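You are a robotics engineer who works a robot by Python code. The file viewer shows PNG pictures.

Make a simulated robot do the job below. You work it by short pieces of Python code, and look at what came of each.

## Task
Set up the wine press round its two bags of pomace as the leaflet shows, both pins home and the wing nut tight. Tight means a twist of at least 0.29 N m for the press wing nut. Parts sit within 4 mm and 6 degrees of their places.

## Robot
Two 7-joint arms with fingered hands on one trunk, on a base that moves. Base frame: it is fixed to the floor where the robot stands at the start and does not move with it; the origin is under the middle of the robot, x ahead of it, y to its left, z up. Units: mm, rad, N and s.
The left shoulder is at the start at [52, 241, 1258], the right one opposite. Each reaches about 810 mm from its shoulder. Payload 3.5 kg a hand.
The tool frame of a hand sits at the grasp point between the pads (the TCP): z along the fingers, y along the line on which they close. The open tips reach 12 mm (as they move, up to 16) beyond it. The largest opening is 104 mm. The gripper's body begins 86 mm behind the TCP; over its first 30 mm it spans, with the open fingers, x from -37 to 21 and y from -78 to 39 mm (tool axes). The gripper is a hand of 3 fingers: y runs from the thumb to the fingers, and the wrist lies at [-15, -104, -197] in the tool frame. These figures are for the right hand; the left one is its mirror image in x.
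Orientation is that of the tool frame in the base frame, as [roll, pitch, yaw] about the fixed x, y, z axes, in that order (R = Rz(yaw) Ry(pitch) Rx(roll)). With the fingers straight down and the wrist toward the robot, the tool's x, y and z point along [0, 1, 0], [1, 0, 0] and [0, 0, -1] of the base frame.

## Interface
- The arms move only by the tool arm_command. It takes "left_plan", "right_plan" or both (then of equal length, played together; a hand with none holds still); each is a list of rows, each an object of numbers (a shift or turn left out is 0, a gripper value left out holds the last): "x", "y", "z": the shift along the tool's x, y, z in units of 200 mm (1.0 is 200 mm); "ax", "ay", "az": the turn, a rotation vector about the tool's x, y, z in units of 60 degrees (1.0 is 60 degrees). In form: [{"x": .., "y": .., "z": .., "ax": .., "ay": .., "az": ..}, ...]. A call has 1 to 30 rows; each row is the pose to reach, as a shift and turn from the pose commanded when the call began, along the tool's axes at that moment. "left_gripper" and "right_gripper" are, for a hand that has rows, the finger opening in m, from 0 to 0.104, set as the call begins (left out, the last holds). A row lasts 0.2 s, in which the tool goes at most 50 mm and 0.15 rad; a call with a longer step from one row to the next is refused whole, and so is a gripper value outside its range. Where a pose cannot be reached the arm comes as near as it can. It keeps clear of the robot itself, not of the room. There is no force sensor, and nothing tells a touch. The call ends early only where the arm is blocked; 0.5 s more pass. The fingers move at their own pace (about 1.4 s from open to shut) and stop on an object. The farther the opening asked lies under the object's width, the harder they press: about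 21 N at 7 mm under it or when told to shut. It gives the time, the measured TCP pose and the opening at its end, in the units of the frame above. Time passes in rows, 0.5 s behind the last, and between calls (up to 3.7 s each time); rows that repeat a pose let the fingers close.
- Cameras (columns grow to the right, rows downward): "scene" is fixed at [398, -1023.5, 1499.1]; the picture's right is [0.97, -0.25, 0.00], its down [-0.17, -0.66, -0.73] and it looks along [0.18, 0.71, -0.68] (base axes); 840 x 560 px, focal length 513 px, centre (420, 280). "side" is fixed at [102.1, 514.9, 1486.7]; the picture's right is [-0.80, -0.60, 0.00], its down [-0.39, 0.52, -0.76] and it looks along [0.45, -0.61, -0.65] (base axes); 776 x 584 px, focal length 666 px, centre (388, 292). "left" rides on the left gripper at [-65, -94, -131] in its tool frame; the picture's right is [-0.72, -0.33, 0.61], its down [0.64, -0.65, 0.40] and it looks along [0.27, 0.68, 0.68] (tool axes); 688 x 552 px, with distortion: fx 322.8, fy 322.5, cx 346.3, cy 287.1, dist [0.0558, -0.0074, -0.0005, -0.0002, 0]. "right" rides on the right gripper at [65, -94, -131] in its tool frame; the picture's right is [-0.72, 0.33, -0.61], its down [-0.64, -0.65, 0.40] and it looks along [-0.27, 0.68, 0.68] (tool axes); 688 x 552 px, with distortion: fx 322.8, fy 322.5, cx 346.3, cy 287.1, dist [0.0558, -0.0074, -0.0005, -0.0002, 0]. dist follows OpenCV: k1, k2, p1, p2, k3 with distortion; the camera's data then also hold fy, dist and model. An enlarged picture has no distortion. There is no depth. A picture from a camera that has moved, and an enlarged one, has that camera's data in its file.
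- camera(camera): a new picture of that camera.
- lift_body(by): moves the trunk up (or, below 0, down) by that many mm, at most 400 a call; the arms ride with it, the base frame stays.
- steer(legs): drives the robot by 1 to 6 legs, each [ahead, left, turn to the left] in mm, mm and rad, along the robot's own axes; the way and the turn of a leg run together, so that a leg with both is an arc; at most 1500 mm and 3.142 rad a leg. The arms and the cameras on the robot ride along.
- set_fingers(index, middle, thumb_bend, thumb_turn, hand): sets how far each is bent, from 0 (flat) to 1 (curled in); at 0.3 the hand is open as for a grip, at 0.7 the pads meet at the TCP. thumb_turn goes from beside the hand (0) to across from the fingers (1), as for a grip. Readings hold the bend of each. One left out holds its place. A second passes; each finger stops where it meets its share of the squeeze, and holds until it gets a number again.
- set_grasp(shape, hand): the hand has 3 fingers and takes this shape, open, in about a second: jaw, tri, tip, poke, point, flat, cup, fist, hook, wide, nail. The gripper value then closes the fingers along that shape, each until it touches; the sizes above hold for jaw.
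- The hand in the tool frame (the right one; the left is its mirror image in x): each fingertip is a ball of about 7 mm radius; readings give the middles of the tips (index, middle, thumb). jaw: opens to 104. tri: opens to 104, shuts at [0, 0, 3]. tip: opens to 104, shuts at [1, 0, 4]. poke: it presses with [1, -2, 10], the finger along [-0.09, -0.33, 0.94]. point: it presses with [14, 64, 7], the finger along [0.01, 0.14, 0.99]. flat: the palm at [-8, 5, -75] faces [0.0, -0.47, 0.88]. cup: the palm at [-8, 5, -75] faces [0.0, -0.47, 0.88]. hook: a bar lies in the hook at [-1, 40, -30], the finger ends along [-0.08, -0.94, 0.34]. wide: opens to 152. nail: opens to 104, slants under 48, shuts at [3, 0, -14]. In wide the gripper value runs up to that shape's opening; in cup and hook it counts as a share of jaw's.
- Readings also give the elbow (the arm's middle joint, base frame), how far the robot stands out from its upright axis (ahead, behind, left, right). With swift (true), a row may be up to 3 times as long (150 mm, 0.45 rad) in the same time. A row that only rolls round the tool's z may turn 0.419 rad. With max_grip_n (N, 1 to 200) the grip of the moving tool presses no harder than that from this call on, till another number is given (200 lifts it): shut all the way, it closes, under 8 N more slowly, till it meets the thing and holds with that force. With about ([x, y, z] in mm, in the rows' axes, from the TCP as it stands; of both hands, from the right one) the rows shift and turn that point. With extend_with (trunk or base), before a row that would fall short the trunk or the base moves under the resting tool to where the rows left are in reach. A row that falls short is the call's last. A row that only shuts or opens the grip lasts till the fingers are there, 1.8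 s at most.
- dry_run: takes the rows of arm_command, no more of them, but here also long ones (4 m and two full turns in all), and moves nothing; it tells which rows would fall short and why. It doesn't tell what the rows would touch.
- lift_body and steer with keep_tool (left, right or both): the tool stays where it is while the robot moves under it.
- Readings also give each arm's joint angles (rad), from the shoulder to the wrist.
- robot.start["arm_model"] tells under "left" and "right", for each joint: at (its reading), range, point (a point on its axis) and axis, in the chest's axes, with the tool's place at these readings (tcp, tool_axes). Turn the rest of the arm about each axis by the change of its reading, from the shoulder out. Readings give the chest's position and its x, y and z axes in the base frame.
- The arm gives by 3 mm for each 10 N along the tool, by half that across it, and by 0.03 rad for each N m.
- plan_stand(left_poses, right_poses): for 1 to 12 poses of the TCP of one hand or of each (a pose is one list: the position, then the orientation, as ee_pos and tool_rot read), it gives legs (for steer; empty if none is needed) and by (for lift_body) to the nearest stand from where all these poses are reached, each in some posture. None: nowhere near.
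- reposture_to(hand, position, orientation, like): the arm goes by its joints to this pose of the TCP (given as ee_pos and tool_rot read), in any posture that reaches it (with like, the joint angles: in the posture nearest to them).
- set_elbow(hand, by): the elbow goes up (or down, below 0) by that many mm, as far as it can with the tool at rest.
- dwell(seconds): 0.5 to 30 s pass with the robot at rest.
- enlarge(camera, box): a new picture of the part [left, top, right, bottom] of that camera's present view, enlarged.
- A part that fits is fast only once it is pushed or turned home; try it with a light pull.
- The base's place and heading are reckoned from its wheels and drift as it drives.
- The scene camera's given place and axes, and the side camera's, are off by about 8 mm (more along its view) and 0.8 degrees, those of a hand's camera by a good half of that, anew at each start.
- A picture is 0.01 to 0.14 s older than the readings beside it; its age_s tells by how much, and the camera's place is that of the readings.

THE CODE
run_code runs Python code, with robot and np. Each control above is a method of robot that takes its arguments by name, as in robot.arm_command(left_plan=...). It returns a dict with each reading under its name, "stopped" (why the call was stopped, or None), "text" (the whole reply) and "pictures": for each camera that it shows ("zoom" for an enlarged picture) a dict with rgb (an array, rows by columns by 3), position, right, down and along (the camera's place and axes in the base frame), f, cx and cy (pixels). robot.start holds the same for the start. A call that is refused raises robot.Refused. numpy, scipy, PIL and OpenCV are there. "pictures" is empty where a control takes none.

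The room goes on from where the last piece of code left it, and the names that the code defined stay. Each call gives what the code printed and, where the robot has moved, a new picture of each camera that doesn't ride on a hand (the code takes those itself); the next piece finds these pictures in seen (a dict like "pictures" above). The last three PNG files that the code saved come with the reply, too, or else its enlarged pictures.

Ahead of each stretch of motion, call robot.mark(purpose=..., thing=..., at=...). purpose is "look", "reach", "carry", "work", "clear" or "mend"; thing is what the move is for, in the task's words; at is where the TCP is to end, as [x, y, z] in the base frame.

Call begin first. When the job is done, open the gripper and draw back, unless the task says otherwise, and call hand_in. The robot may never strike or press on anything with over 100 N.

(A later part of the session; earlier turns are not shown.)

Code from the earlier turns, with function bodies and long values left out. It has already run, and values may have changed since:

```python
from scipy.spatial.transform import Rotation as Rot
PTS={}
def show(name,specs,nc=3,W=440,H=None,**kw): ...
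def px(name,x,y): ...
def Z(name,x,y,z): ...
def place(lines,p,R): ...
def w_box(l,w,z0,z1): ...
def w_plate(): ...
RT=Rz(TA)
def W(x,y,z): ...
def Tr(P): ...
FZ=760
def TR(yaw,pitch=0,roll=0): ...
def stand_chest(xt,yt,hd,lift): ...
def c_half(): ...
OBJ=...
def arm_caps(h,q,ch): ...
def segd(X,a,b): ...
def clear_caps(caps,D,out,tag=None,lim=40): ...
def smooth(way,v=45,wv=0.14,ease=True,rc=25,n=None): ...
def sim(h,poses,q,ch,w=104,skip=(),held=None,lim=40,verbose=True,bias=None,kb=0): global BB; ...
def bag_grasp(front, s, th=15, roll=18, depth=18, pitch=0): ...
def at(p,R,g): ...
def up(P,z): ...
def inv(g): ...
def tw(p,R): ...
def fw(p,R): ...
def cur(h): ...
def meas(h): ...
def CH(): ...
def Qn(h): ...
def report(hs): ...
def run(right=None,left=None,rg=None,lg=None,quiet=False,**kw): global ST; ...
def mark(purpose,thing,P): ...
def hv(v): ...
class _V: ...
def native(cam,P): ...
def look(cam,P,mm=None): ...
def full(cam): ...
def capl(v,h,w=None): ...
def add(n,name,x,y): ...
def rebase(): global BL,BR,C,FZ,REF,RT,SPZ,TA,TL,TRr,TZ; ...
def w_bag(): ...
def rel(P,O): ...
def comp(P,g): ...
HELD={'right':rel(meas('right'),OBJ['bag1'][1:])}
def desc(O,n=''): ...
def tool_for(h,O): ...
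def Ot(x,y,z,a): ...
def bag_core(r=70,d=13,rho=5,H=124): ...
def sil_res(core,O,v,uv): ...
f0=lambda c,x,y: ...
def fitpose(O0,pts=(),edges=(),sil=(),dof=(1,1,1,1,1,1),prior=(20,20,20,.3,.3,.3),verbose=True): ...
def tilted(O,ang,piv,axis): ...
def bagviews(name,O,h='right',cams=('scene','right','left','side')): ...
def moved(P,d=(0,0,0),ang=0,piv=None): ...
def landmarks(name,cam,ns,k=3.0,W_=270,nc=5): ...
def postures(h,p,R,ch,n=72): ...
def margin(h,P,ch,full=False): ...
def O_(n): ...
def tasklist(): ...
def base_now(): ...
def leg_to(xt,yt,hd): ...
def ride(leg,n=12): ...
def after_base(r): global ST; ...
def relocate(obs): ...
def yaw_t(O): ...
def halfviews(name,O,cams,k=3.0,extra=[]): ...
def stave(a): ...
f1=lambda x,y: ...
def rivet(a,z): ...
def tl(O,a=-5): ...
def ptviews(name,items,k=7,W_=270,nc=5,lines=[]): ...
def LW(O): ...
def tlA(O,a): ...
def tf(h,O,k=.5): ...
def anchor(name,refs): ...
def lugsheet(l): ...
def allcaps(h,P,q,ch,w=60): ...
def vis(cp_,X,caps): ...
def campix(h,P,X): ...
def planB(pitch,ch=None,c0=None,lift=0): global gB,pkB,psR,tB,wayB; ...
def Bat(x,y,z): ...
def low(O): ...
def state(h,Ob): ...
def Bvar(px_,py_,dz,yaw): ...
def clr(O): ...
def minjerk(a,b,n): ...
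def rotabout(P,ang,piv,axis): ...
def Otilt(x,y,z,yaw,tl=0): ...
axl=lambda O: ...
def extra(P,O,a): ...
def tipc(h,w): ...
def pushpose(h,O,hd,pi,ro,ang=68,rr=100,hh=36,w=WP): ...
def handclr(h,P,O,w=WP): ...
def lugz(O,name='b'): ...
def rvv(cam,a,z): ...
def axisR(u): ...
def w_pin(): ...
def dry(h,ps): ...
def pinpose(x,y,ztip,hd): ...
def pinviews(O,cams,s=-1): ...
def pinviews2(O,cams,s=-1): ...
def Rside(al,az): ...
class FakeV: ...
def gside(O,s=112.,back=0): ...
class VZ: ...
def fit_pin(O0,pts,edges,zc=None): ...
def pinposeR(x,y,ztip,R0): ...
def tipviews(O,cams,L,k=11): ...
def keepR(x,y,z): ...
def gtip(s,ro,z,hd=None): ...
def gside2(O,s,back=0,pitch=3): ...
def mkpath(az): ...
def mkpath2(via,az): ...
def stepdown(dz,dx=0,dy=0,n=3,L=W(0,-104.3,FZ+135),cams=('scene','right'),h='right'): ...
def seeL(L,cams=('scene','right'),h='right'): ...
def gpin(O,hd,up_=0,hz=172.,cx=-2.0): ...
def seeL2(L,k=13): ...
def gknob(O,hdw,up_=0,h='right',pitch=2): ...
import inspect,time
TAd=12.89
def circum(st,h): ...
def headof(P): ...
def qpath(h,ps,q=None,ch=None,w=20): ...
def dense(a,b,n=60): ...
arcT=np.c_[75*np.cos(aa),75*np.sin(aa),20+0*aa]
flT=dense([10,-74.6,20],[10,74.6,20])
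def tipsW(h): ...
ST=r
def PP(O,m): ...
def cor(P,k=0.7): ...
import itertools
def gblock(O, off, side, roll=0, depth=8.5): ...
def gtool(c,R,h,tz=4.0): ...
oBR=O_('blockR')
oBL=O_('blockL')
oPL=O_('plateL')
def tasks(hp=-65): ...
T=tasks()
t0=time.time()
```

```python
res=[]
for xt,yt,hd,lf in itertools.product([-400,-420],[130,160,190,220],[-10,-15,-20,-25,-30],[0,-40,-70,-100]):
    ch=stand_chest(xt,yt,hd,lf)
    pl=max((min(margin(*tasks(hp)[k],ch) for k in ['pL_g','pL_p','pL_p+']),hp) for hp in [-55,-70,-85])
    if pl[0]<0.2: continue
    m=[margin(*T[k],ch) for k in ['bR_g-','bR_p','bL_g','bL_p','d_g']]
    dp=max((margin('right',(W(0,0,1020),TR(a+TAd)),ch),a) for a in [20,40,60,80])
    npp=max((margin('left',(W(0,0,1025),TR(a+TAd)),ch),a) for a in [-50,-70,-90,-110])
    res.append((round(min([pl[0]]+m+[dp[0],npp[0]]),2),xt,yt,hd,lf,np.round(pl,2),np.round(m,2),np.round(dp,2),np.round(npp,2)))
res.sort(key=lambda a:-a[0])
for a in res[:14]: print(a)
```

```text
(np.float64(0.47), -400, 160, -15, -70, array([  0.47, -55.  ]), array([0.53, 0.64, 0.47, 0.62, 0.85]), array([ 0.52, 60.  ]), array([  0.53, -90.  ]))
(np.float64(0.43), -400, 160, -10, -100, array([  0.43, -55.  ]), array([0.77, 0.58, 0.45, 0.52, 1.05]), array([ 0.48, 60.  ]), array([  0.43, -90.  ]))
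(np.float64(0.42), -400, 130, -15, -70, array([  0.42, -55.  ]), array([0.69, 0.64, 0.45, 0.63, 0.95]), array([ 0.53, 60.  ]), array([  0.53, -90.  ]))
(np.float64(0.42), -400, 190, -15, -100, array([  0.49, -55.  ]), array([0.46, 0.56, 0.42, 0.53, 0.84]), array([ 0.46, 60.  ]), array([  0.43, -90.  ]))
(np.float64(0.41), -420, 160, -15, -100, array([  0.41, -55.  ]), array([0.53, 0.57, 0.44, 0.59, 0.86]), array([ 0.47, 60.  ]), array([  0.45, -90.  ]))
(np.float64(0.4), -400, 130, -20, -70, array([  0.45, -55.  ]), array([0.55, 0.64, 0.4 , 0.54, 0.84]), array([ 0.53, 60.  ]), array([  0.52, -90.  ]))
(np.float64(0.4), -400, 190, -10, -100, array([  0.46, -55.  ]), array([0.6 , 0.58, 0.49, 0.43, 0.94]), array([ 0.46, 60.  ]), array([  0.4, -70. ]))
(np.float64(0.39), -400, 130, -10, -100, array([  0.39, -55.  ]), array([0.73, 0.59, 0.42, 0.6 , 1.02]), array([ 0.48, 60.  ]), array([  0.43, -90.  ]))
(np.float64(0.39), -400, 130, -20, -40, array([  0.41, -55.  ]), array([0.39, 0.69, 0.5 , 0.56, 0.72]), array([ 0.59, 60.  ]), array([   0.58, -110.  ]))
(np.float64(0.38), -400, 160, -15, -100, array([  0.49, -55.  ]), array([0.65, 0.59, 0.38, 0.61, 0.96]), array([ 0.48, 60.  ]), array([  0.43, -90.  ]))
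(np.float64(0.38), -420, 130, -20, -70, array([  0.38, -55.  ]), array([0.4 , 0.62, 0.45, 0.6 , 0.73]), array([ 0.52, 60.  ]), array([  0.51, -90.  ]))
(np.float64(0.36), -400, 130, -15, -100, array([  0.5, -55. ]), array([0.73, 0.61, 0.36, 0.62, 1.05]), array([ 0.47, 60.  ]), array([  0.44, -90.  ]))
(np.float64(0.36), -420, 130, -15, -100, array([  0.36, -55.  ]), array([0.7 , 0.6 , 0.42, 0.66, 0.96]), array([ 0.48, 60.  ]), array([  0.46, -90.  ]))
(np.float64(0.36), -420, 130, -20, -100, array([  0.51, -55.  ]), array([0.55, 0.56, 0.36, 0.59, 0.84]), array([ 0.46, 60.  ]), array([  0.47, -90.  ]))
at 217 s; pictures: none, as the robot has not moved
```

```python
vsf=full('scene')
show('f',[(vsf,np.array([290.,110.]),4)],nc=1,W=800,H=640)
for n,(x,y) in dict(lamp=(520,445),pot=(260,530),demi=(290,370)).items(): print(n,Tr(Z('f',x,y,700)).round())
S2=(-400,155,-15,-70)
ch2=stand_chest(*S2); ch1=CH()
def preride(P):
    R=ch1[1]@ch2[1].T
    return (ch1[0]+R@(P[0]-ch2[0]),R@P[1])
GL=gknob(oPL,-52+TAd,0,'left'); GB=gtool(*gblock(oBR,28,-1),'right')
L1=preride(up(GL,75)); R1=preride(up(GB,130))
print(Tr(L1[0]),headof(L1),Tr(R1[0]),headof(R1))
OBJ['plateR']=('plate',*Ot(-1,-1,124,180))
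P0=cur('right'); D=(P0[0]+RT@np.array([0,1.5,-1.5]),P0[1])
A=(D[0]+RT@np.array([-6,0,75.]),D[1])
o=sim('right',[D,D]+minjerk(D,A,4),Qn('right'),ch1,26)
way=[A,(W(-75,-40,1030),TR(75+TAd)),(W(-85,-180,1030),TR(25+TAd)),(W(-60,-390,980),TR(-35+TAd)),R1]
psR=smooth(way,v=45,wv=0.135); o=sim('right',psR,o[0],ch1,44); qR=o[0]
o=sim('right',minjerk(up(GB,130),GB,5),qR,ch2,44)
PL0=cur('left')
psL=smooth([PL0,(W(-70,250,900),TR(-22+TAd,12,-8)),L1],n=len(psR)); o=sim('left',psL,Qn('left'),ch1,30); qL=o[0]
o=sim('left',minjerk(up(GL,75),GL,4),qL,ch2,30)
```

```text
lamp [ 98. 670. 700.]
pot [-122.  633.  700.]
demi [-30. 882. 700.]
[ 34.62 349.45 880.57] -35.86632158155743 [ -19.46 -577.87  933.2 ] -74.25691946709276
right rows 6 ikerr 0.0 q_end [ 1.59  0.4  -1.71  1.39  2.06 -0.84 -0.87] margin [1.38 0.75 0.84 1.13 0.8  1.17 1.98] elbow_end(tray) [-198. -341. 1233.] maxdq 0.06
    [(-0.4, 'tip-plateR', 1), (9.8, 'palm-spindle', 0), (11.4, 'idx-plateR', 0), (13.8, 'mid-plateR', 1), (14.3, 'idx-halfB', 0), (15.6, 'tip-halfB', 1), (18.8, 'thb-halfB', 1), (19.7, 'tip-bag1', 1), (20.0, 'thb-plateR', 0)]
right rows 24 ikerr 0.1 q_end [ 1.76  1.04 -2.21  1.29  1.07 -1.12  1.83] margin [0.91 0.84 0.34 0.3  0.84 0.8  1.16] elbow_end(tray) [-310. -501. 1260.] maxdq 0.26
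    [(30.0, 'tip-spindle', 0), (35.7, 'mid-spindle', 0)]
right rows 5 ikerr 0.1 q_end [ 1.39  0.82 -2.21  0.91  1.11 -0.84  1.92] margin [1.23 1.22 0.34 0.87 1.75 0.91 1.07] elbow_end(tray) [-262. -347. 1111.] maxdq 0.12
    [(7.6, 'tip-blockR', 4), (13.6, 'idx-blockR', 4), (13.7, 'thb-blockR', 4), (16.1, 'tip-table', 4), (17.5, 'mid-blockR', 4), (29.9, 'mid-table', 4), (30.9, 'idx-table', 4), (39.4, 'thb-table', 4)]
left rows 24 ikerr 0.0 q_end [ 0.93  0.81 -0.88  1.09  1.51 -0.87 -0.69] margin [1.29 1.21 1.68 0.43 1.35 1.14 2.23] elbow_end(tray) [-322.  433. 1123.] maxdq 0.08
    []
left rows 4 ikerr 0.1 q_end [ 0.88  0.66 -0.86  0.79  1.59 -0.78 -0.95] margin [2.03 1.06 1.68 0.76 1.27 1.15 2.05] elbow_end(tray) [ -60.  481. 1022.] maxdq 0.11
    [(-0.9, 'tip-plateL', 3), (13.1, 'mid-plateL', 3), (14.0, 'idx-plateL', 3), (17.7, 'thb-plateL', 3), (19.1, 'tip-table', 3), (33.1, 'mid-table', 3), (33.9, 'idx-table', 3)]
at 217 s; pictures: f.png
```

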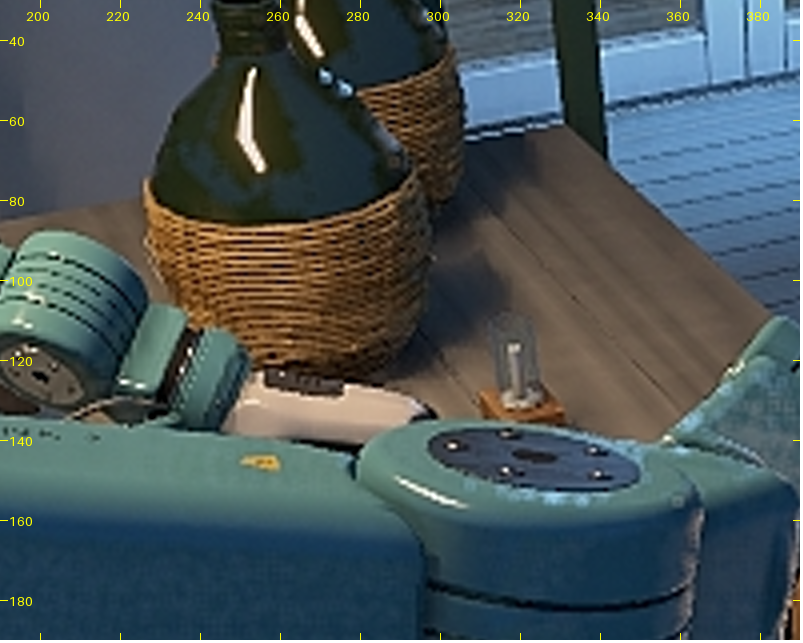

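```python
mark('carry','half plate',D)
r=run(right=[D])
mark('clear','half plate',A)
r=run(right=[D,D]+minjerk(D,A,4),rg=26,max_grip_n=200)
Oh=Ot(-1,-1,124,180); kn=PP(Oh,[30,0,20]); L=place(w_plate(),*Oh)
vr=look('right',kn,230); vd=look('side',kn,190); vs=look('scene',kn,190); vl=look('left',kn,200)
show('a',[(vr,kn,3.6),(vd,kn,4.6),(vs,kn,4.6),(vl,kn,4)],nc=2,W=760,H=640,lines=L,gain=1.3)
```

```text
t=217.2 right at [ 506.53 -167.53  919.5 ] tray [-44.11  -7.49 919.5 ] err [-0.89 -1.34  1.36] rot [-0.13 -0.16 -0.04] w 5.3 bend [0.63, 0.64, 0.71, 1.0]
   tips [[5.0, 13.0, 5.2], [-11.8, 12.7, 6.2], [0.4, -7.5, 3.5]] q [ 1.44  0.35 -1.72  1.25  2.05 -0.79 -1.02] elbow(tray) [-200. -323. 1189.]
t=220.4 right at [ 500.03 -168.11  993.  ] tray [-50.58  -6.6  993.  ] err [-1.54 -0.58 -0.14] rot [-0.16 -0.05 -0.04] w 25.8 bend [0.6, 0.59, 0.6, 1.0]
   tips [[6.3, 19.7, 3.4], [-11.0, 20.5, 4.2], [-0.9, -21.0, 2.9]] q [ 1.59  0.41 -1.72  1.41  2.06 -0.84 -0.86] elbow(tray) [-197. -344. 1233.]
chest moved [ 1.6  0.8 -2.5]
at 220 s; pictures: scene, side, a.png
```

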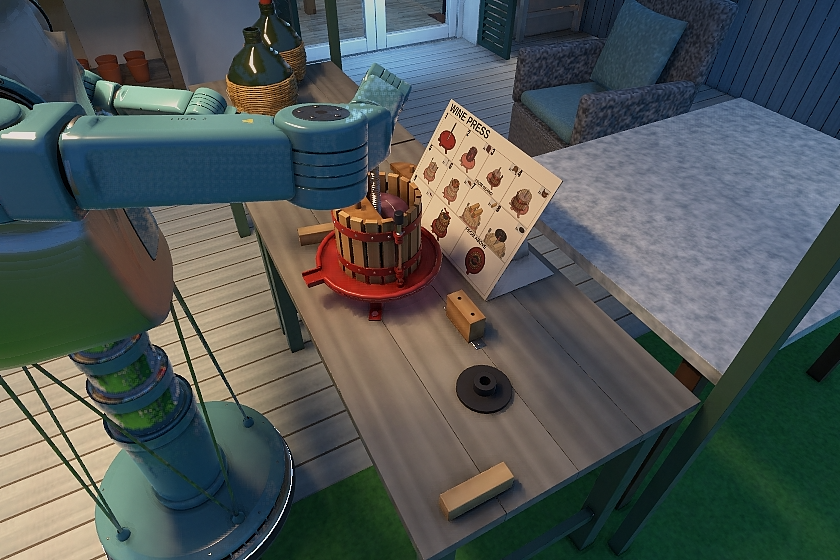

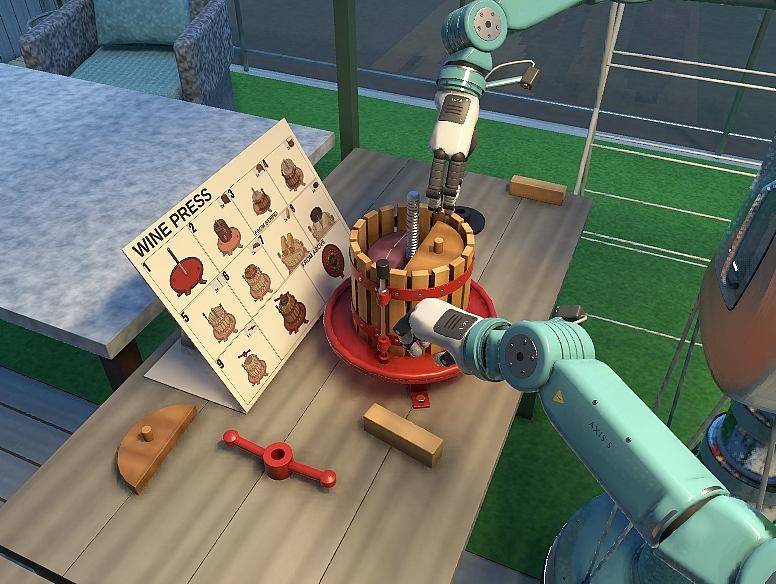

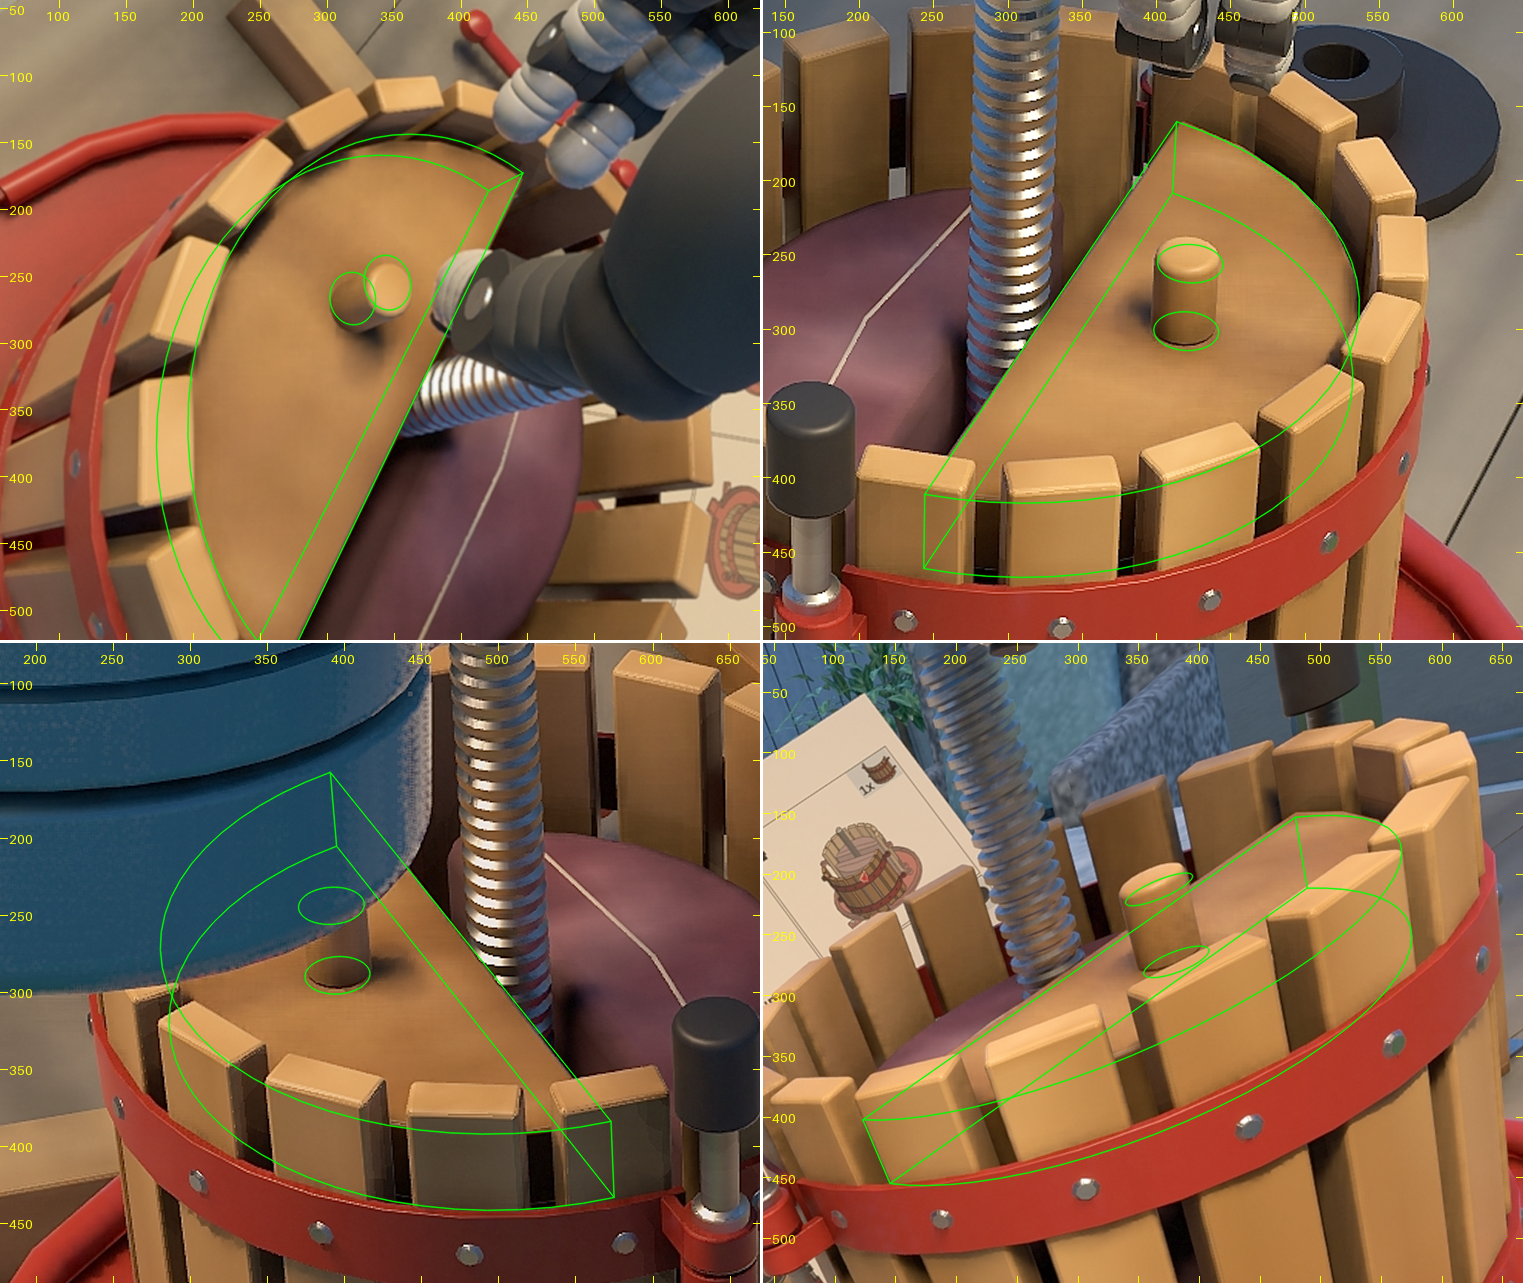

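```python
pts=[([10,74.3,20],*px('a',1177,122)),([40,0,38],*px('a',1186,256)),([40,0,38],*px('a',1152,881))]
edges=[(flT,*px('a',957,452)),(flT,*px('a',1090,252)),(arcT,*px('a',1300,187)),(arcT,*px('a',1357,300)),(arcT,*px('a',988,497)),(flT,*px('a',412,874)),(flT,*px('a',565,1068)),(arcT,*px('a',536,1131)),(arcT,*px('a',395,1123)),(flT,*px('a',418,390)),(flT,*px('a',302,632)),(arcT,*px('a',1340,815))]
Of2=fitpose(Oh,pts=pts,edges=edges)
OBJ['plateR']=('plate',*Of2)
ch1=CH(); L1=preride(up(GL,75)); R1=preride(up(GB,130))
way=[cur('right'),(W(-75,-40,1030),TR(75+TAd)),(W(-85,-180,1030),TR(25+TAd)),(W(-60,-390,980),TR(-35+TAd)),R1]
psR=smooth(way,v=45,wv=0.135)
psL=smooth([cur('left'),(W(-70,250,900),TR(-22+TAd,12,-8)),L1],n=len(psR))
o=sim('right',psR,Qn('right'),ch1,44); o=sim('left',psL,Qn('left'),ch1,30)
mark('reach','second half plate',GL)
r=run(right=psR,left=psL,rg=46,lg=30)
leg=leg_to(*S2[:3]); print(leg)
print(ride(leg))
```

```text
fit res [-0.4  0.5  0.  -0.   0.7  0.5  0.7  0.3 -0.4 -0.3  0.  -0.1  0.3  0.   0.7 -0.2 -0.3 -0.1] sd [0.23 0.28 0.23] [0.21 0.48 0.19]
 tray pos [ -2.11  -1.11 883.6 ] above floor 123.2 yaw -179.86 up axis (deg, tray x,y) [ 3.18 -0.33]
right rows 24 ikerr 0.1 q_end [ 1.76  1.04 -2.21  1.29  1.07 -1.12  1.83] margin [0.91 0.85 0.34 0.29 0.85 0.79 1.16] elbow_end(tray) [-309. -500. 1257.] maxdq 0.26
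    [(30.0, 'tip-spindle', 0), (35.7, 'mid-spindle', 0)]
left rows 24 ikerr 0.0 q_end [ 0.92  0.81 -0.88  1.09  1.51 -0.87 -0.69] margin [1.29 1.21 1.69 0.42 1.35 1.14 2.22] elbow_end(tray) [-321.  433. 1120.] maxdq 0.08
    []
t=225.7 right at [ 659.92 -716.92  931.1 ] tray [ -17.14 -577.25  931.1 ] err [1.29 0.68 0.72] rot [-0.07 -0.07 -0.14] w 45.1 bend [0.52, 0.52, 0.53, 1.0]
   tips [[6.3, 30.0, 4.3], [-11.3, 30.0, 3.7], [0.7, -30.6, 2.6]] q [ 1.71  1.06 -2.11  1.29  1.03 -1.15  1.81] elbow(tray) [-312. -499. 1247.]
t=225.7 left at [503.67 199.18 878.  ] tray [ 34.9  350.62 878.  ] err [-0.66  0.88  0.51] rot [-0.28 -0.13  0.09] w 27.7 bend [0.58, 0.59, 0.59, 1.0]
   tips [[-5.9, 22.7, 3.3], [10.5, 20.7, 4.3], [0.1, -22.7, 3.2]] q [ 0.92  0.81 -0.87  1.09  1.51 -0.87 -0.69] elbow(tray) [-321.  435. 1116.]
[np.float64(118.66092532558719), np.float64(185.87640440102368), np.float64(-0.2822660177345735)]
[<function ride.<locals>.<lambda> at 0x7f9058b242c0>, <function ride.<locals>.<lambda> at 0x7f9058b27420>, <function ride.<locals>.<lambda> at 0x7f9058b24f40>, <function ride.<locals>.<lambda> at 0x7f9058b279c0>, <function ride.<locals>.<lambda> at 0x7f9058b263e0>, <function ride.<locals>.<lambda> at 0x7f9058b27d80>, <function ride.<locals>.<lambda> at 0x7f9058b26980>, <function ride.<locals>.<lambda> at 0x7f9058b27ba0>, <function ride.<locals>.<lambda> at 0x7f9058b24540>, <function ride.<locals>.<lambda> at 0x7f9058b259e0>, <function ride.<locals>.<lambda> at 0x7f9058b268e0>, <function ride.<locals>.<lambda> at 0x7f9058b24720>]
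at 226 s; pictures: scene, side
```

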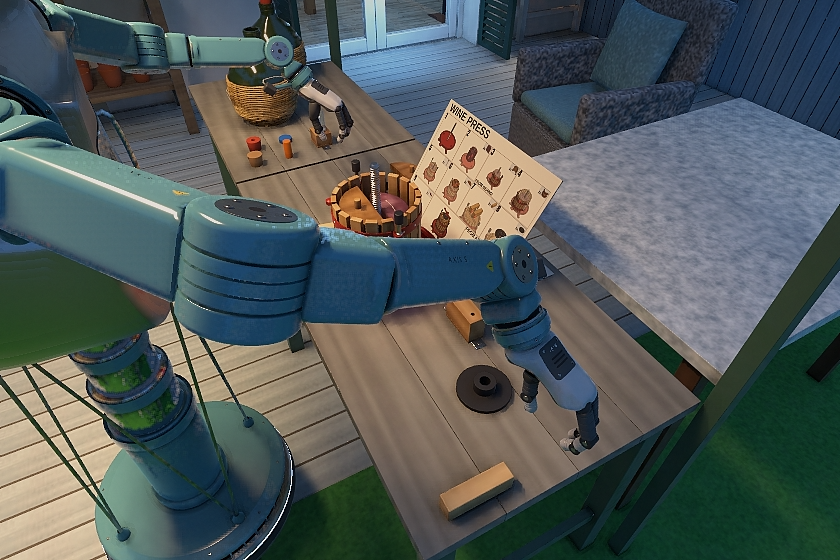

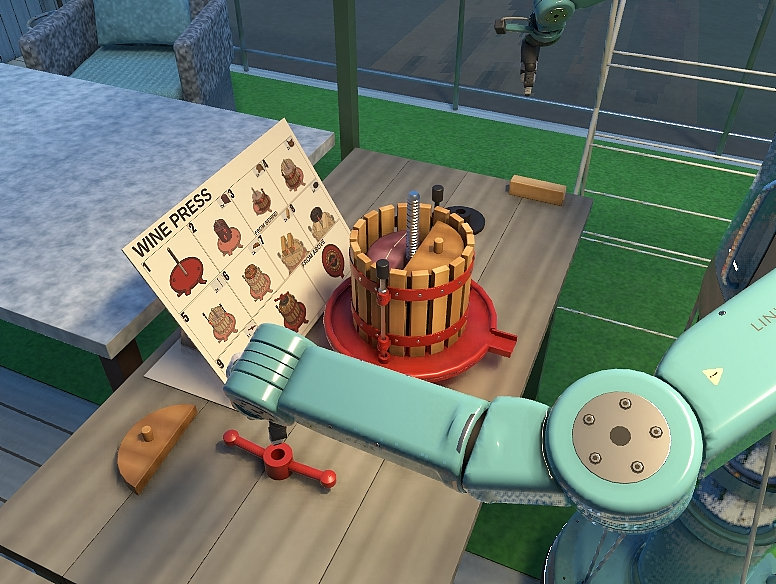

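```python
vsf=full('scene')
show('f',[(vsf,np.array([230.,400.]),2.6)],nc=1,W=800,H=800)
fs=ride(leg)
for h,w in(('right',46),('left',30)):
    for f in fs[1::2]:
        P=f(cur(h)) if f.__code__.co_argcount==1 else f(*cur(h))
        c=f(CH()) if f.__code__.co_argcount==1 else f(*CH())
        print(h,Tr(P[0]).round(),sorted([(round(float(v[0] if hasattr(v,'__len__') else v),0),k) for k,v in sim(h,[P],Qn(h),c,w,verbose=False,lim=120)[1].items()])[:3])
```

```text
Traceback (most recent call last):
  File "code223", line 6, in <module>
    P=f(cur(h)) if f.__code__.co_argcount==1 else f(*cur(h))
                                                  ~^^^^^^^^^
  File "code45", line 16, in <lambda>
    B=(b+R@np.r_[V@(np.array(leg[:2])*t),0],R@Rz(np.degrees(th))); out.append(lambda P,B=B:comp(B,rel((b,R),P)))
                                                                                                  ~~~^^^^^^^^^
  File "code31", line 2, in rel
    def rel(P,O): return (P[1].T@(O[0]-P[0]),P[1].T@O[1])
                                             ~~~~~~^~~~~
ValueError: matmul: Input operand 1 does not have enough dimensions (has 0, gufunc core with signature (n?,k),(k,m?)->(n?,m?) requires 1)
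at 226 s; pictures: f.png
```

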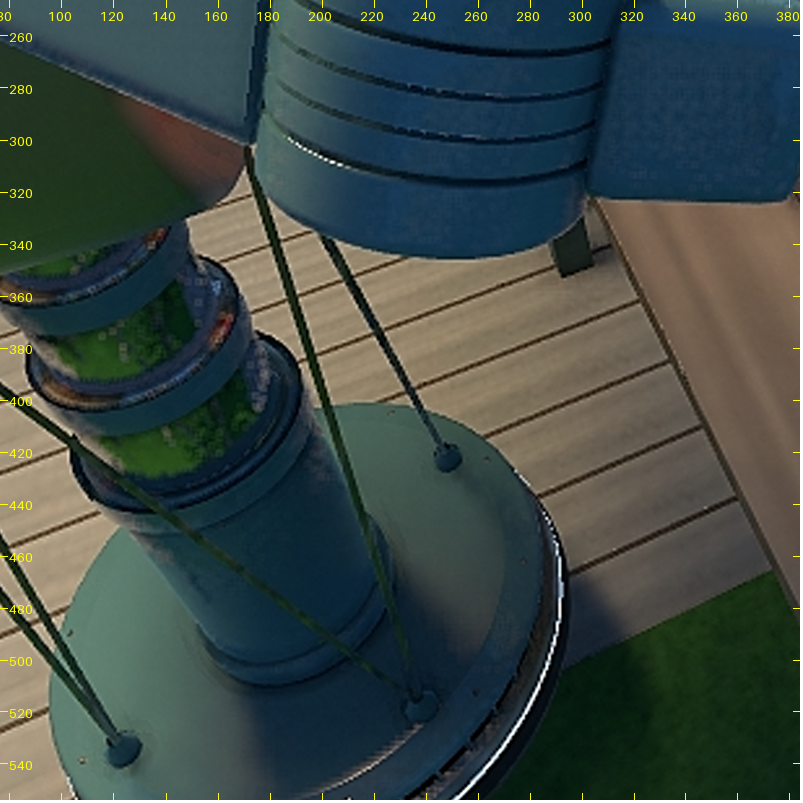

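```python
print('leg foot',Tr(Z('f',562,277,0)).round(),Tr(Z('f',592,264,0)).round())
print('base rim',Tr(Z('f',563,560,190)).round(),Tr(Z('f',563,560,120)).round(),'anchors',Tr(Z('f',447,457,230)).round(),Tr(Z('f',420,705,230)).round())
for h,w in(('right',46),('left',30)):
    for f in fs[1::2]:
        P=f(cur(h)); c=f(CH())
        o=sim(h,[P],Qn(h),c,w,verbose=False,lim=120)[1]
        print(h,Tr(P[0]).round(),sorted([(round(float(v[0] if hasattr(v,'__len__') else v),0),k) for k,v in o.items()])[:3])
print({k:ST[k] for k in ['stands out','trunk travel left (down, up)']})
```

```text
leg foot [-172.  474.    0.] [-126.  477.    0.]
base rim [-308.  -51.  190.] [-307.  -10.  120.] anchors [-382.   98.  230.] [-471. -150.  230.]
right [ -26. -571.  930.] []
right [ -33. -563.  930.] []
right [ -39. -556.  930.] []
right [ -45. -548.  930.] []
right [ -51. -539.  930.] []
right [ -56. -531.  930.] []
left [ 72. 353. 877.] []
left [108. 355. 877.] []
left [145. 355. 877.] [(118.0, ('mid', 'leaflet'))]
left [181. 353. 877.] [(96.0, ('mid', 'leaflet')), (99.0, ('idx', 'leaflet')), (100.0, ('tip', 'leaflet'))]
left [218. 350. 877.] [(80.0, ('idx', 'leaflet')), (80.0, ('mid', 'leaflet')), (82.0, ('tip', 'leaflet'))]
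left [254. 345. 877.] [(64.0, ('idx', 'leaflet')), (70.0, ('mid', 'leaflet')), (70.0, ('tip', 'leaflet'))]
{'stands out': [644.0, 240.0, 518.0, 640.0], 'trunk travel left (down, up)': [-353.0, 401.0]}
at 226 s; pictures: none, as the robot has not moved
```

```python
mark('reach','second half plate',GL)
r=robot.steer(legs=[[float(x) for x in leg]]); print(r['stopped']); after_base(r)
r=robot.lift_body(by=-70); print(r['stopped']); after_base(r)
report(['right','left'])
print(Tr(CH()[0]),Tr(ch2[0]))
print({k:Tr(np.array(v)).round(1) for k,v in PTS.items()} if 'PTS' in globals() else None)
a=full('left'); b=full('right')
```

```text
None
None 227.7 [119.3, -88.2, -0.027] base(tray) [-404.08  153.46    0.  ] chest [151.0, -86.7, 1257.8] [0.9955, -0.0322, -0.0893]
t=227.7 left at [716.29 243.93 877.2 ] tray [252.15 346.82 877.2 ] err [0. 0. 0.] rot [0. 0. 0.] w 27.7 bend [0.58, 0.59, 0.59, 1.0]
   tips [[-5.9, 22.7, 3.3], [10.5, 20.7, 4.3], [0.1, -22.7, 3.2]] q [ 0.92  0.81 -0.88  1.09  1.5  -0.87 -0.68] elbow(tray) [ -68.  525. 1120.]
t=227.7 right at [ 612.72 -678.2   931.  ] tray [ -54.52 -528.98  931.  ] err [0. 0. 0.] rot [0. 0. 0.] w 45.1 bend [0.52, 0.52, 0.53, 1.0]
   tips [[6.3, 30.0, 4.3], [-11.3, 30.0, 3.7], [0.7, -30.6, 2.6]] q [ 1.71  1.06 -2.11  1.29  1.03 -1.16  1.81] elbow(tray) [-317. -377. 1248.]
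None
None 229.2 [119.5, -87.7, -0.029] base(tray) [-403.78  153.91    0.  ] chest [169.2, -87.0, 1189.6] [0.9895, -0.0323, -0.1412]
t=229.2 left at [717.79 245.13 808.1 ] tray [253.88 347.65 808.1 ] err [0. 0. 0.] rot [0. 0. 0.] w 27.7 bend [0.58, 0.59, 0.59, 1.0]
   tips [[-5.9, 22.7, 3.3], [10.5, 20.7, 4.3], [0.1, -22.7, 3.2]] q [ 0.77  0.75 -0.51  1.21  1.27 -1.02 -0.66] elbow(tray) [ -74.  519. 1015.]
t=229.2 right at [ 611.02 -677.9   861.7 ] tray [ -56.1 -528.3  861.7] err [0. 0. 0.] rot [0. 0. 0.] w 45.1 bend [0.52, 0.52, 0.53, 1.0]
   tips [[6.3, 30.0, 4.3], [-11.3, 30.0, 3.7], [0.7, -30.6, 2.6]] q [ 1.05  1.14 -1.06  1.39  0.68 -1.43  1.62] elbow(tray) [-344. -382. 1105.]
t=229.2 right at [ 611.02 -677.9   861.7 ] tray [ -56.1 -528.3  861.7] err [0. 0. 0.] rot [0. 0. 0.] w 45.1 bend [0.52, 0.52, 0.53, 1.0]
   tips [[6.3, 30.0, 4.3], [-11.3, 30.0, 3.7], [0.7, -30.6, 2.6]] q [ 1.05  1.14 -1.06  1.39  0.68 -1.43  1.62] elbow(tray) [-344. -382. 1105.]
t=229.2 left at [717.79 245.13 808.1 ] tray [253.88 347.65 808.1 ] err [0. 0. 0.] rot [0. 0. 0.] w 27.7 bend [0.58, 0.59, 0.59, 1.0]
   tips [[-5.9, 22.7, 3.3], [10.5, 20.7, 4.3], [0.1, -22.7, 3.2]] q [ 0.77  0.75 -0.51  1.21  1.27 -1.02 -0.66] elbow(tray) [ -74.  519. 1015.]
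[-355.2   143.38 1189.6 ] [-369.64  142.72 1188.6 ]
{'sockL': array([  0. , 104. , 770.6]), 'sockR': array([   0. , -104. ,  770.5]), 'nut': array([ 71.8, 299.3, 732.5]), 'lfBL': array([164.7, 238. , 706.2]), 'lfTL': array([314.4, 238.1, 965.9]), 'lfTR': array([ 314.2, -181.9,  966. ]), 'lfBR': array([ 164.4, -182. ,  706.1]), 'lugB_UL': array([ 261.6, -231.8,  825.1]), 'seam1a': array([ -15.2, -237.2,  824.7]), 'seam1b': array([-133.6, -221.1,  824.9]), 'seam2a': array([ 313.1, -214.6,  825.5]), 'seam2b': array([ 312.7, -334. ,  825.3]), 'lugA_Un': array([-68.5, 356.8, 819.6]), 'lugA_Ln': array([-64.5, 356.7, 745. ]), 'lugA_Uf': array([143.4, 354.1, 824.8]), 'bolt': array([-63.4, 110.1, 710.8]), 'tabR': array([ 379.4, -579.8,  700.3]), 'tabN': array([-199.2, -579. ,  700.3]), 'sptop': array([ -0. ,   0. , 993.8]), 'candle': array([ 99.8, 658.9, 786.5]), 'seam1m': array([ -73.5, -223.2,  825. ]), 'dischole': array([  39. , -372.1,  727.8]), 'blkR1': array([-140.4, -519.5,  734.3]), 'blkR2': array([ -23.9, -520.1,  733.6]), 'holdc': array([  72.6, -264.2,  759.6]), 'plRc': array([-137.8, -325.9,  719. ]), 'knobR': array([-123.5, -404.5,  738.7])}
at 229 s; pictures: scene, side, 903_zoom.png, 904_zoom.png
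```

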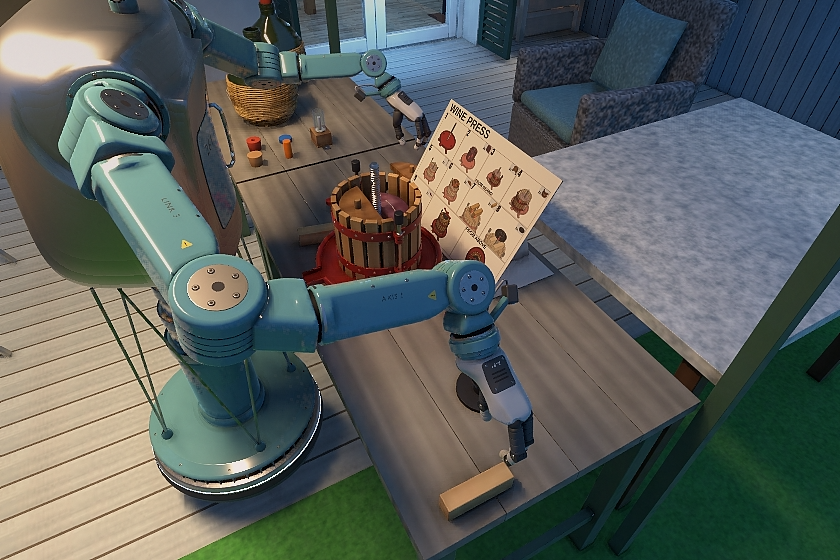

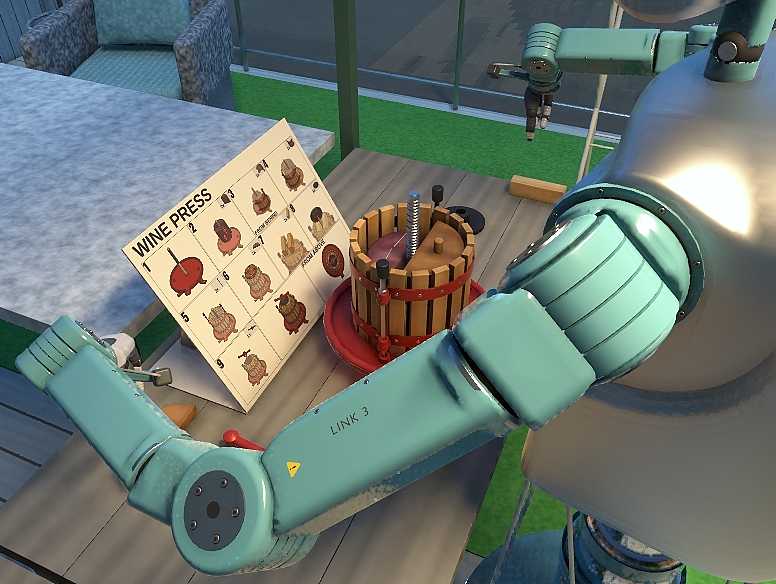

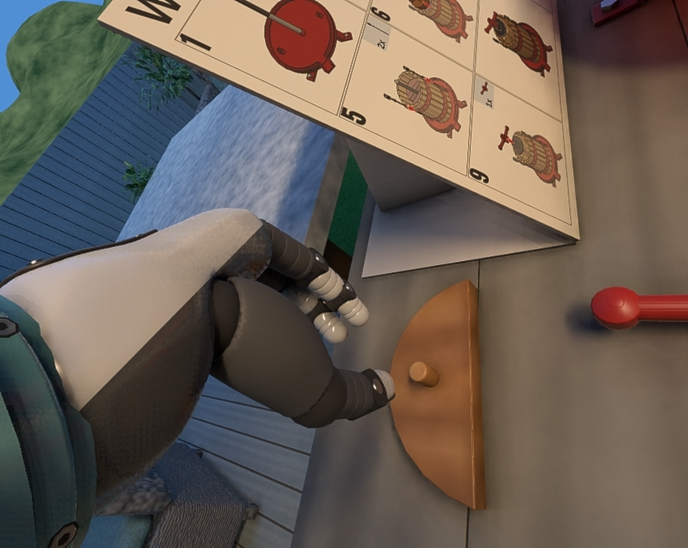

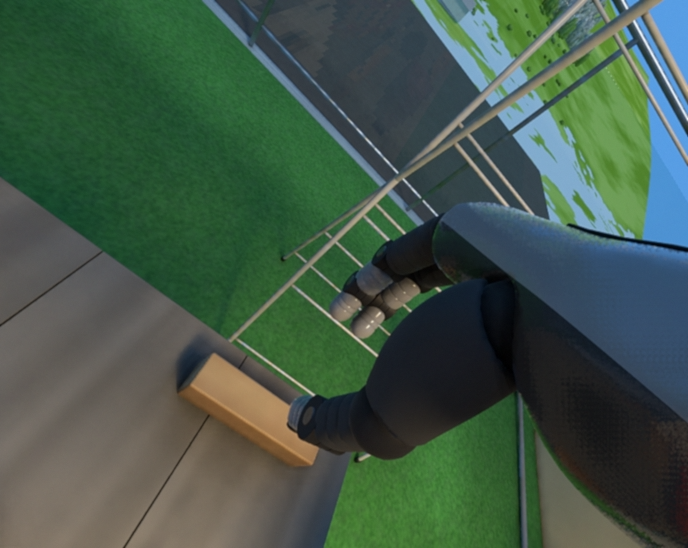

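```python
PTS['knobL']=PP(oPL,[40,0,38.5])
landmarks('l','left',['lfBL','lfTL','knobL'],k=5,W_=400,nc=3)
landmarks('r','right',['blkR1','blkR2'],k=6,W_=400,nc=3)
```

```text
l ['lfBL', 'lfTL', 'knobL']
r ['blkR1', 'blkR2']
at 229 s; pictures: l.png, r.png
```

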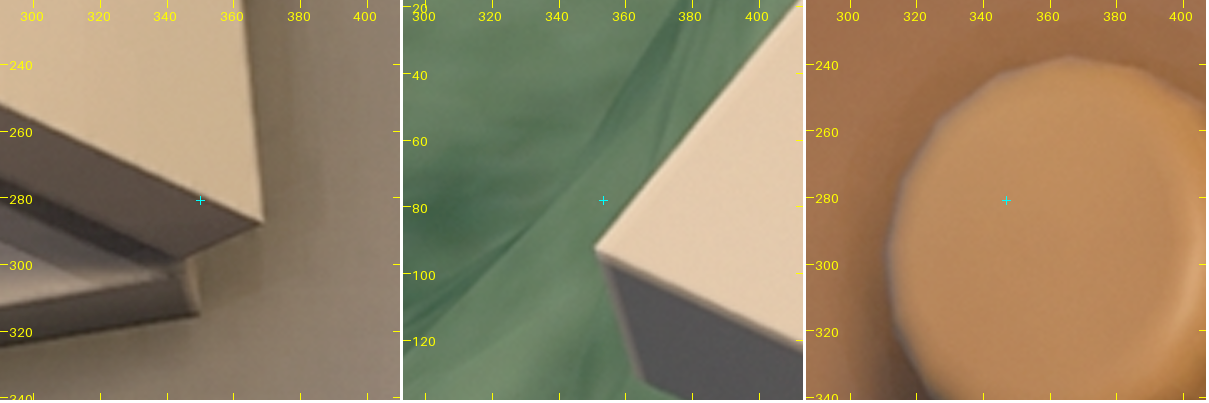

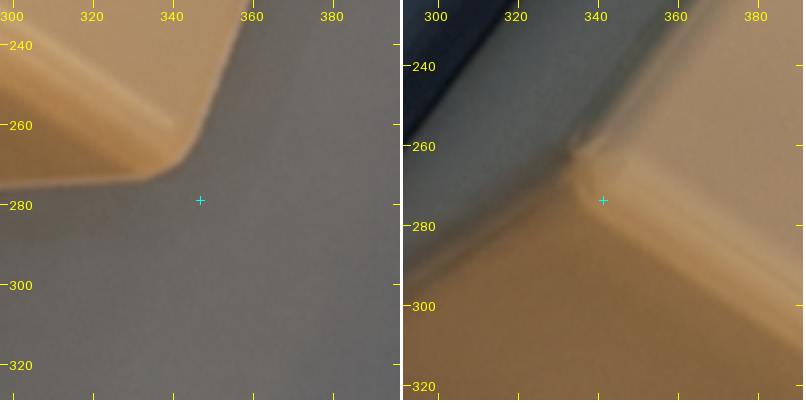

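```python
relocate([('lfBL','l',263,222),('lfTL','l',595,247),('knobL','l',1068,250),('blkR1','r',182,160),('blkR2','r',578,165)])
print(Tr(cur('left')[0]),Tr(meas('left')[0]),Tr(cur('right')[0]))
kn=PP(oPL,[40,0,38]); vl=look('left',kn,200); vl2=look('left',kn,50); vs=look('scene',kn,160); vr=look('right',PP(oBR,[0,0,35]),170)
show('a',[(vl,kn,3.2),(vl2,kn,12),(vs,kn,3.5),(vr,PP(oBR,[0,0,35]),3.5)],nc=2,W=600,lines=place(w_plate(),*oPL)+place(w_box(116.5,29,0,35),*oBR),gain=1.3)
```

```text
drift [0.96 1.66] -0.24100455021940279 hand errs [ 0.09  0.29 -0.07] [ 0.05 -0.01  0.02] [-0.09 -0.29  0.33] [ 0.06 -0.09 -0.08] 
res [-0.  -0.   0.1 -0.2 -0.1  0.2  0.1 -0.  -0.1  0.1]
[255.99 346.29 808.1 ] [255.99 346.29 808.1 ] [ -57.67 -528.35  861.7 ]
at 229 s; pictures: a.png
```

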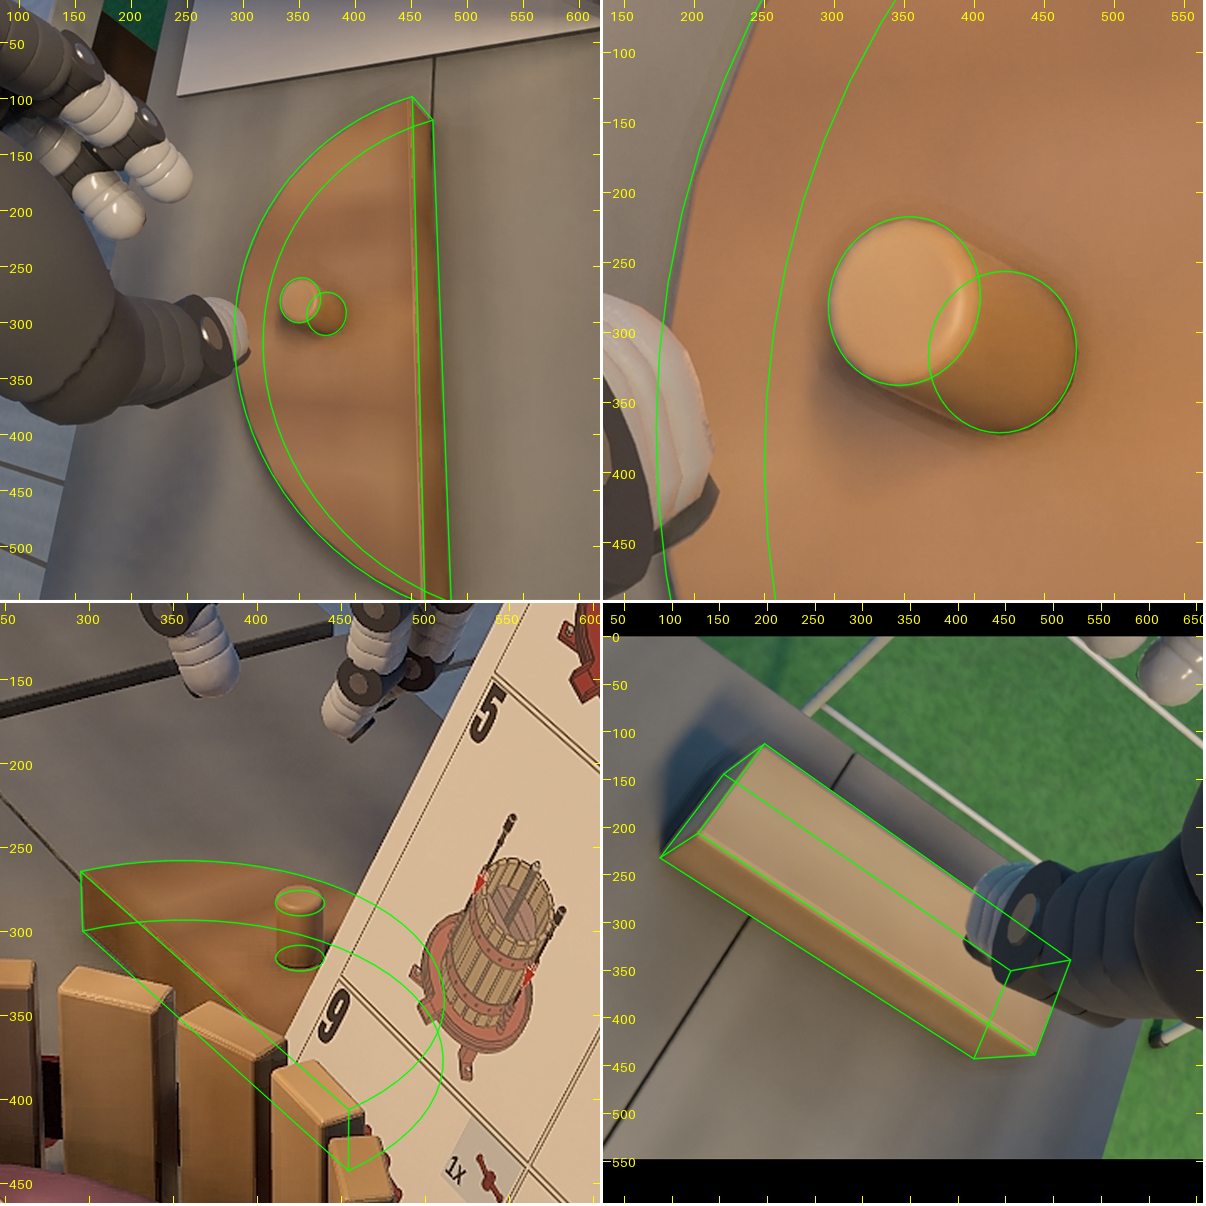

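```python
def gk2(O,hdw,h,pitch=6,zc=31):
    R=TR(hdw,pitch); c=PP(O,[40,0,zc])
    return (c-R@np.array([-2.4 if h=='right' else 2.4,2.5,4.3]),R)
print(TR(0,6).round(3))
for hp in [-52,-60,-70]:
    GL=gk2(oPL,hp+TAd,'left')
    o=sim('left',minjerk(cur('left'),GL,5),Qn('left'),CH(),30)
    g=rel(GL,oPL); HELD['left']=g
    T1=tool_for('left',Ot(2,0,927-FZ,0)); T2=tool_for('left',Ot(1.3,0,124.5,0))
    way=[GL,up(GL,60),tool_for('left',(W(150,335,880),Ot(0,0,0,3)[1])),tool_for('left',(W(70,230,965),Ot(0,0,0,2)[1])),tool_for('left',Ot(28,40,960-FZ,0)),tool_for('left',Ot(10,3,942-FZ,0)),T1]
    ps=smooth(way,v=42,wv=0.12)
    o=sim('left',ps,o[0],CH(),6,held=('plateL',*g))
    o=sim('left',minjerk(T1,T2,3),o[0],CH(),26,held=('plateL',*g))
    print()
```

```text
[[ 0.    0.99  0.1 ]
 [ 1.    0.    0.  ]
 [ 0.    0.1  -0.99]]
left rows 5 ikerr 0.0 q_end [ 0.71  0.63 -0.47  0.98  1.37 -0.86 -0.94] margin [1.86 1.03 2.06 0.94 1.49 1.   2.06] elbow_end(tray) [-78. 493. 989.] maxdq 0.08
    [(-0.4, 'tip-plateL', 4), (15.3, 'idx-plateL', 4), (17.5, 'mid-plateL', 4), (19.6, 'tip-table', 4), (20.4, 'thb-plateL', 4), (37.6, 'mid-table', 4), (38.2, 'idx-table', 4)]
left rows 17 ikerr 0.1 q_end [ 1.03  0.25 -0.97  1.99  0.6  -1.51  0.55] margin [1.76 0.65 1.6  0.32 1.52 0.47 2.14] elbow_end(tray) [ -26.  357. 1011.] maxdq 0.18
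    [(3.6, 'plateL-spindle', 16), (7.6, 'plateL-halfA', 16), (12.8, 'thb-spindle', 16), (15.2, 'tip-spindle', 16), (16.1, 'plateL-halfB', 16), (20.8, 'plateL-pin2', 14), (23.2, 'plateL-pin1', 16), (25.6, 'plateL-leaflet', 2), (30.6, 'idx-spindle', 16)]
left rows 3 ikerr 0.0 q_end [ 0.95  0.27 -1.02  1.96  0.53 -1.41  0.53] margin [1.96 0.65 1.55 0.53 2.28 0.52 2.46] elbow_end(tray) [-40. 368. 992.] maxdq 0.05
    [(2.6, 'plateL-bag2', 2), (2.9, 'plateL-spindle', 2), (3.2, 'plateL-halfA', 1), (4.5, 'thb-spindle', 2), (8.1, 'mid-halfA', 2), (9.2, 'tip-halfA', 2), (10.7, 'palm-spindle', 2), (13.9, 'plateL-halfB', 2), (15.2, 'tip-spindle', 2)]

left rows 5 ikerr 0.1 q_end [ 0.78  0.6  -0.47  0.83  1.46 -0.97 -1.18] margin [1.91 1.   2.06 0.8  1.4  0.99 1.82] elbow_end(tray) [-62. 480. 997.] maxdq 0.16
    [(0.0, 'tip-plateL', 4), (15.2, 'idx-plateL', 4), (17.6, 'mid-plateL', 4), (19.6, 'tip-table', 4), (20.3, 'thb-plateL', 4), (37.6, 'mid-table', 4), (38.2, 'idx-table', 4)]
left rows 17 ikerr 0.1 q_end [ 1.03  0.27 -0.95  1.96  0.72 -1.43  0.4 ] margin [1.81 0.68 1.62 0.38 1.42 0.54 1.91] elbow_end(tray) [ -23.  365. 1014.] maxdq 0.20
    [(3.6, 'plateL-spindle', 16), (7.6, 'plateL-halfA', 16), (16.1, 'plateL-halfB', 16), (17.1, 'thb-spindle', 16), (18.6, 'tip-spindle', 16), (20.8, 'plateL-pin2', 14), (23.2, 'plateL-pin1', 16), (25.6, 'plateL-leaflet', 2), (27.9, 'idx-spindle', 16)]
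left rows 3 ikerr 0.0 q_end [ 0.96  0.3  -0.99  1.93  0.65 -1.34  0.37] margin [1.95 0.68 1.58 0.56 2.16 0.6  2.61] elbow_end(tray) [-37. 375. 995.] maxdq 0.05
    [(2.6, 'plateL-bag2', 2), (2.9, 'plateL-spindle', 2), (3.2, 'plateL-halfA', 1), (9.3, 'mid-halfA', 2), (9.6, 'thb-spindle', 2), (10.4, 'tip-halfA', 2), (11.1, 'palm-spindle', 2), (13.9, 'plateL-halfB', 2), (18.8, 'tip-spindle', 2)]

left rows 5 ikerr 0.0 q_end [ 0.93  0.53 -0.48  0.56  1.52 -1.11 -1.49] margin [1.93 0.94 2.06 0.52 1.34 0.9  1.52] elbow_end(tray) [ -36.  455. 1017.] maxdq 0.24
    [(-0.2, 'tip-plateL', 4), (15.2, 'idx-plateL', 4), (17.5, 'mid-plateL', 4), (19.6, 'tip-table', 4), (20.4, 'thb-plateL', 4), (37.6, 'mid-table', 4), (38.2, 'idx-table', 4)]
left rows 17 ikerr 0.0 q_end [ 1.05  0.29 -0.92  1.91  0.87 -1.37  0.19] margin [1.87 0.69 1.65 0.47 1.32 0.59 1.63] elbow_end(tray) [ -20.  371. 1018.] maxdq 0.23
    [(3.6, 'plateL-spindle', 16), (7.6, 'plateL-halfA', 16), (16.1, 'plateL-halfB', 16), (20.8, 'plateL-pin2', 14), (21.1, 'tip-spindle', 16), (22.0, 'thb-spindle', 16), (23.2, 'plateL-pin1', 16), (24.4, 'idx-spindle', 16), (25.6, 'plateL-leaflet', 2)]
left rows 3 ikerr 0.0 q_end [ 0.97  0.31 -0.96  1.88  0.81 -1.28  0.15] margin [1.94 0.7  1.61 0.61 2.   0.66 2.82] elbow_end(tray) [-34. 380. 999.] maxdq 0.05
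    [(2.6, 'plateL-bag2', 2), (2.9, 'plateL-spindle', 2), (3.2, 'plateL-halfA', 1), (11.2, 'palm-spindle', 2), (11.4, 'mid-halfA', 2), (12.6, 'tip-halfA', 2), (13.9, 'plateL-halfB', 2), (15.6, 'thb-spindle', 2), (20.5, 'tip-bag2', 2)]
at 229 s; pictures: none, as the robot has not moved
```

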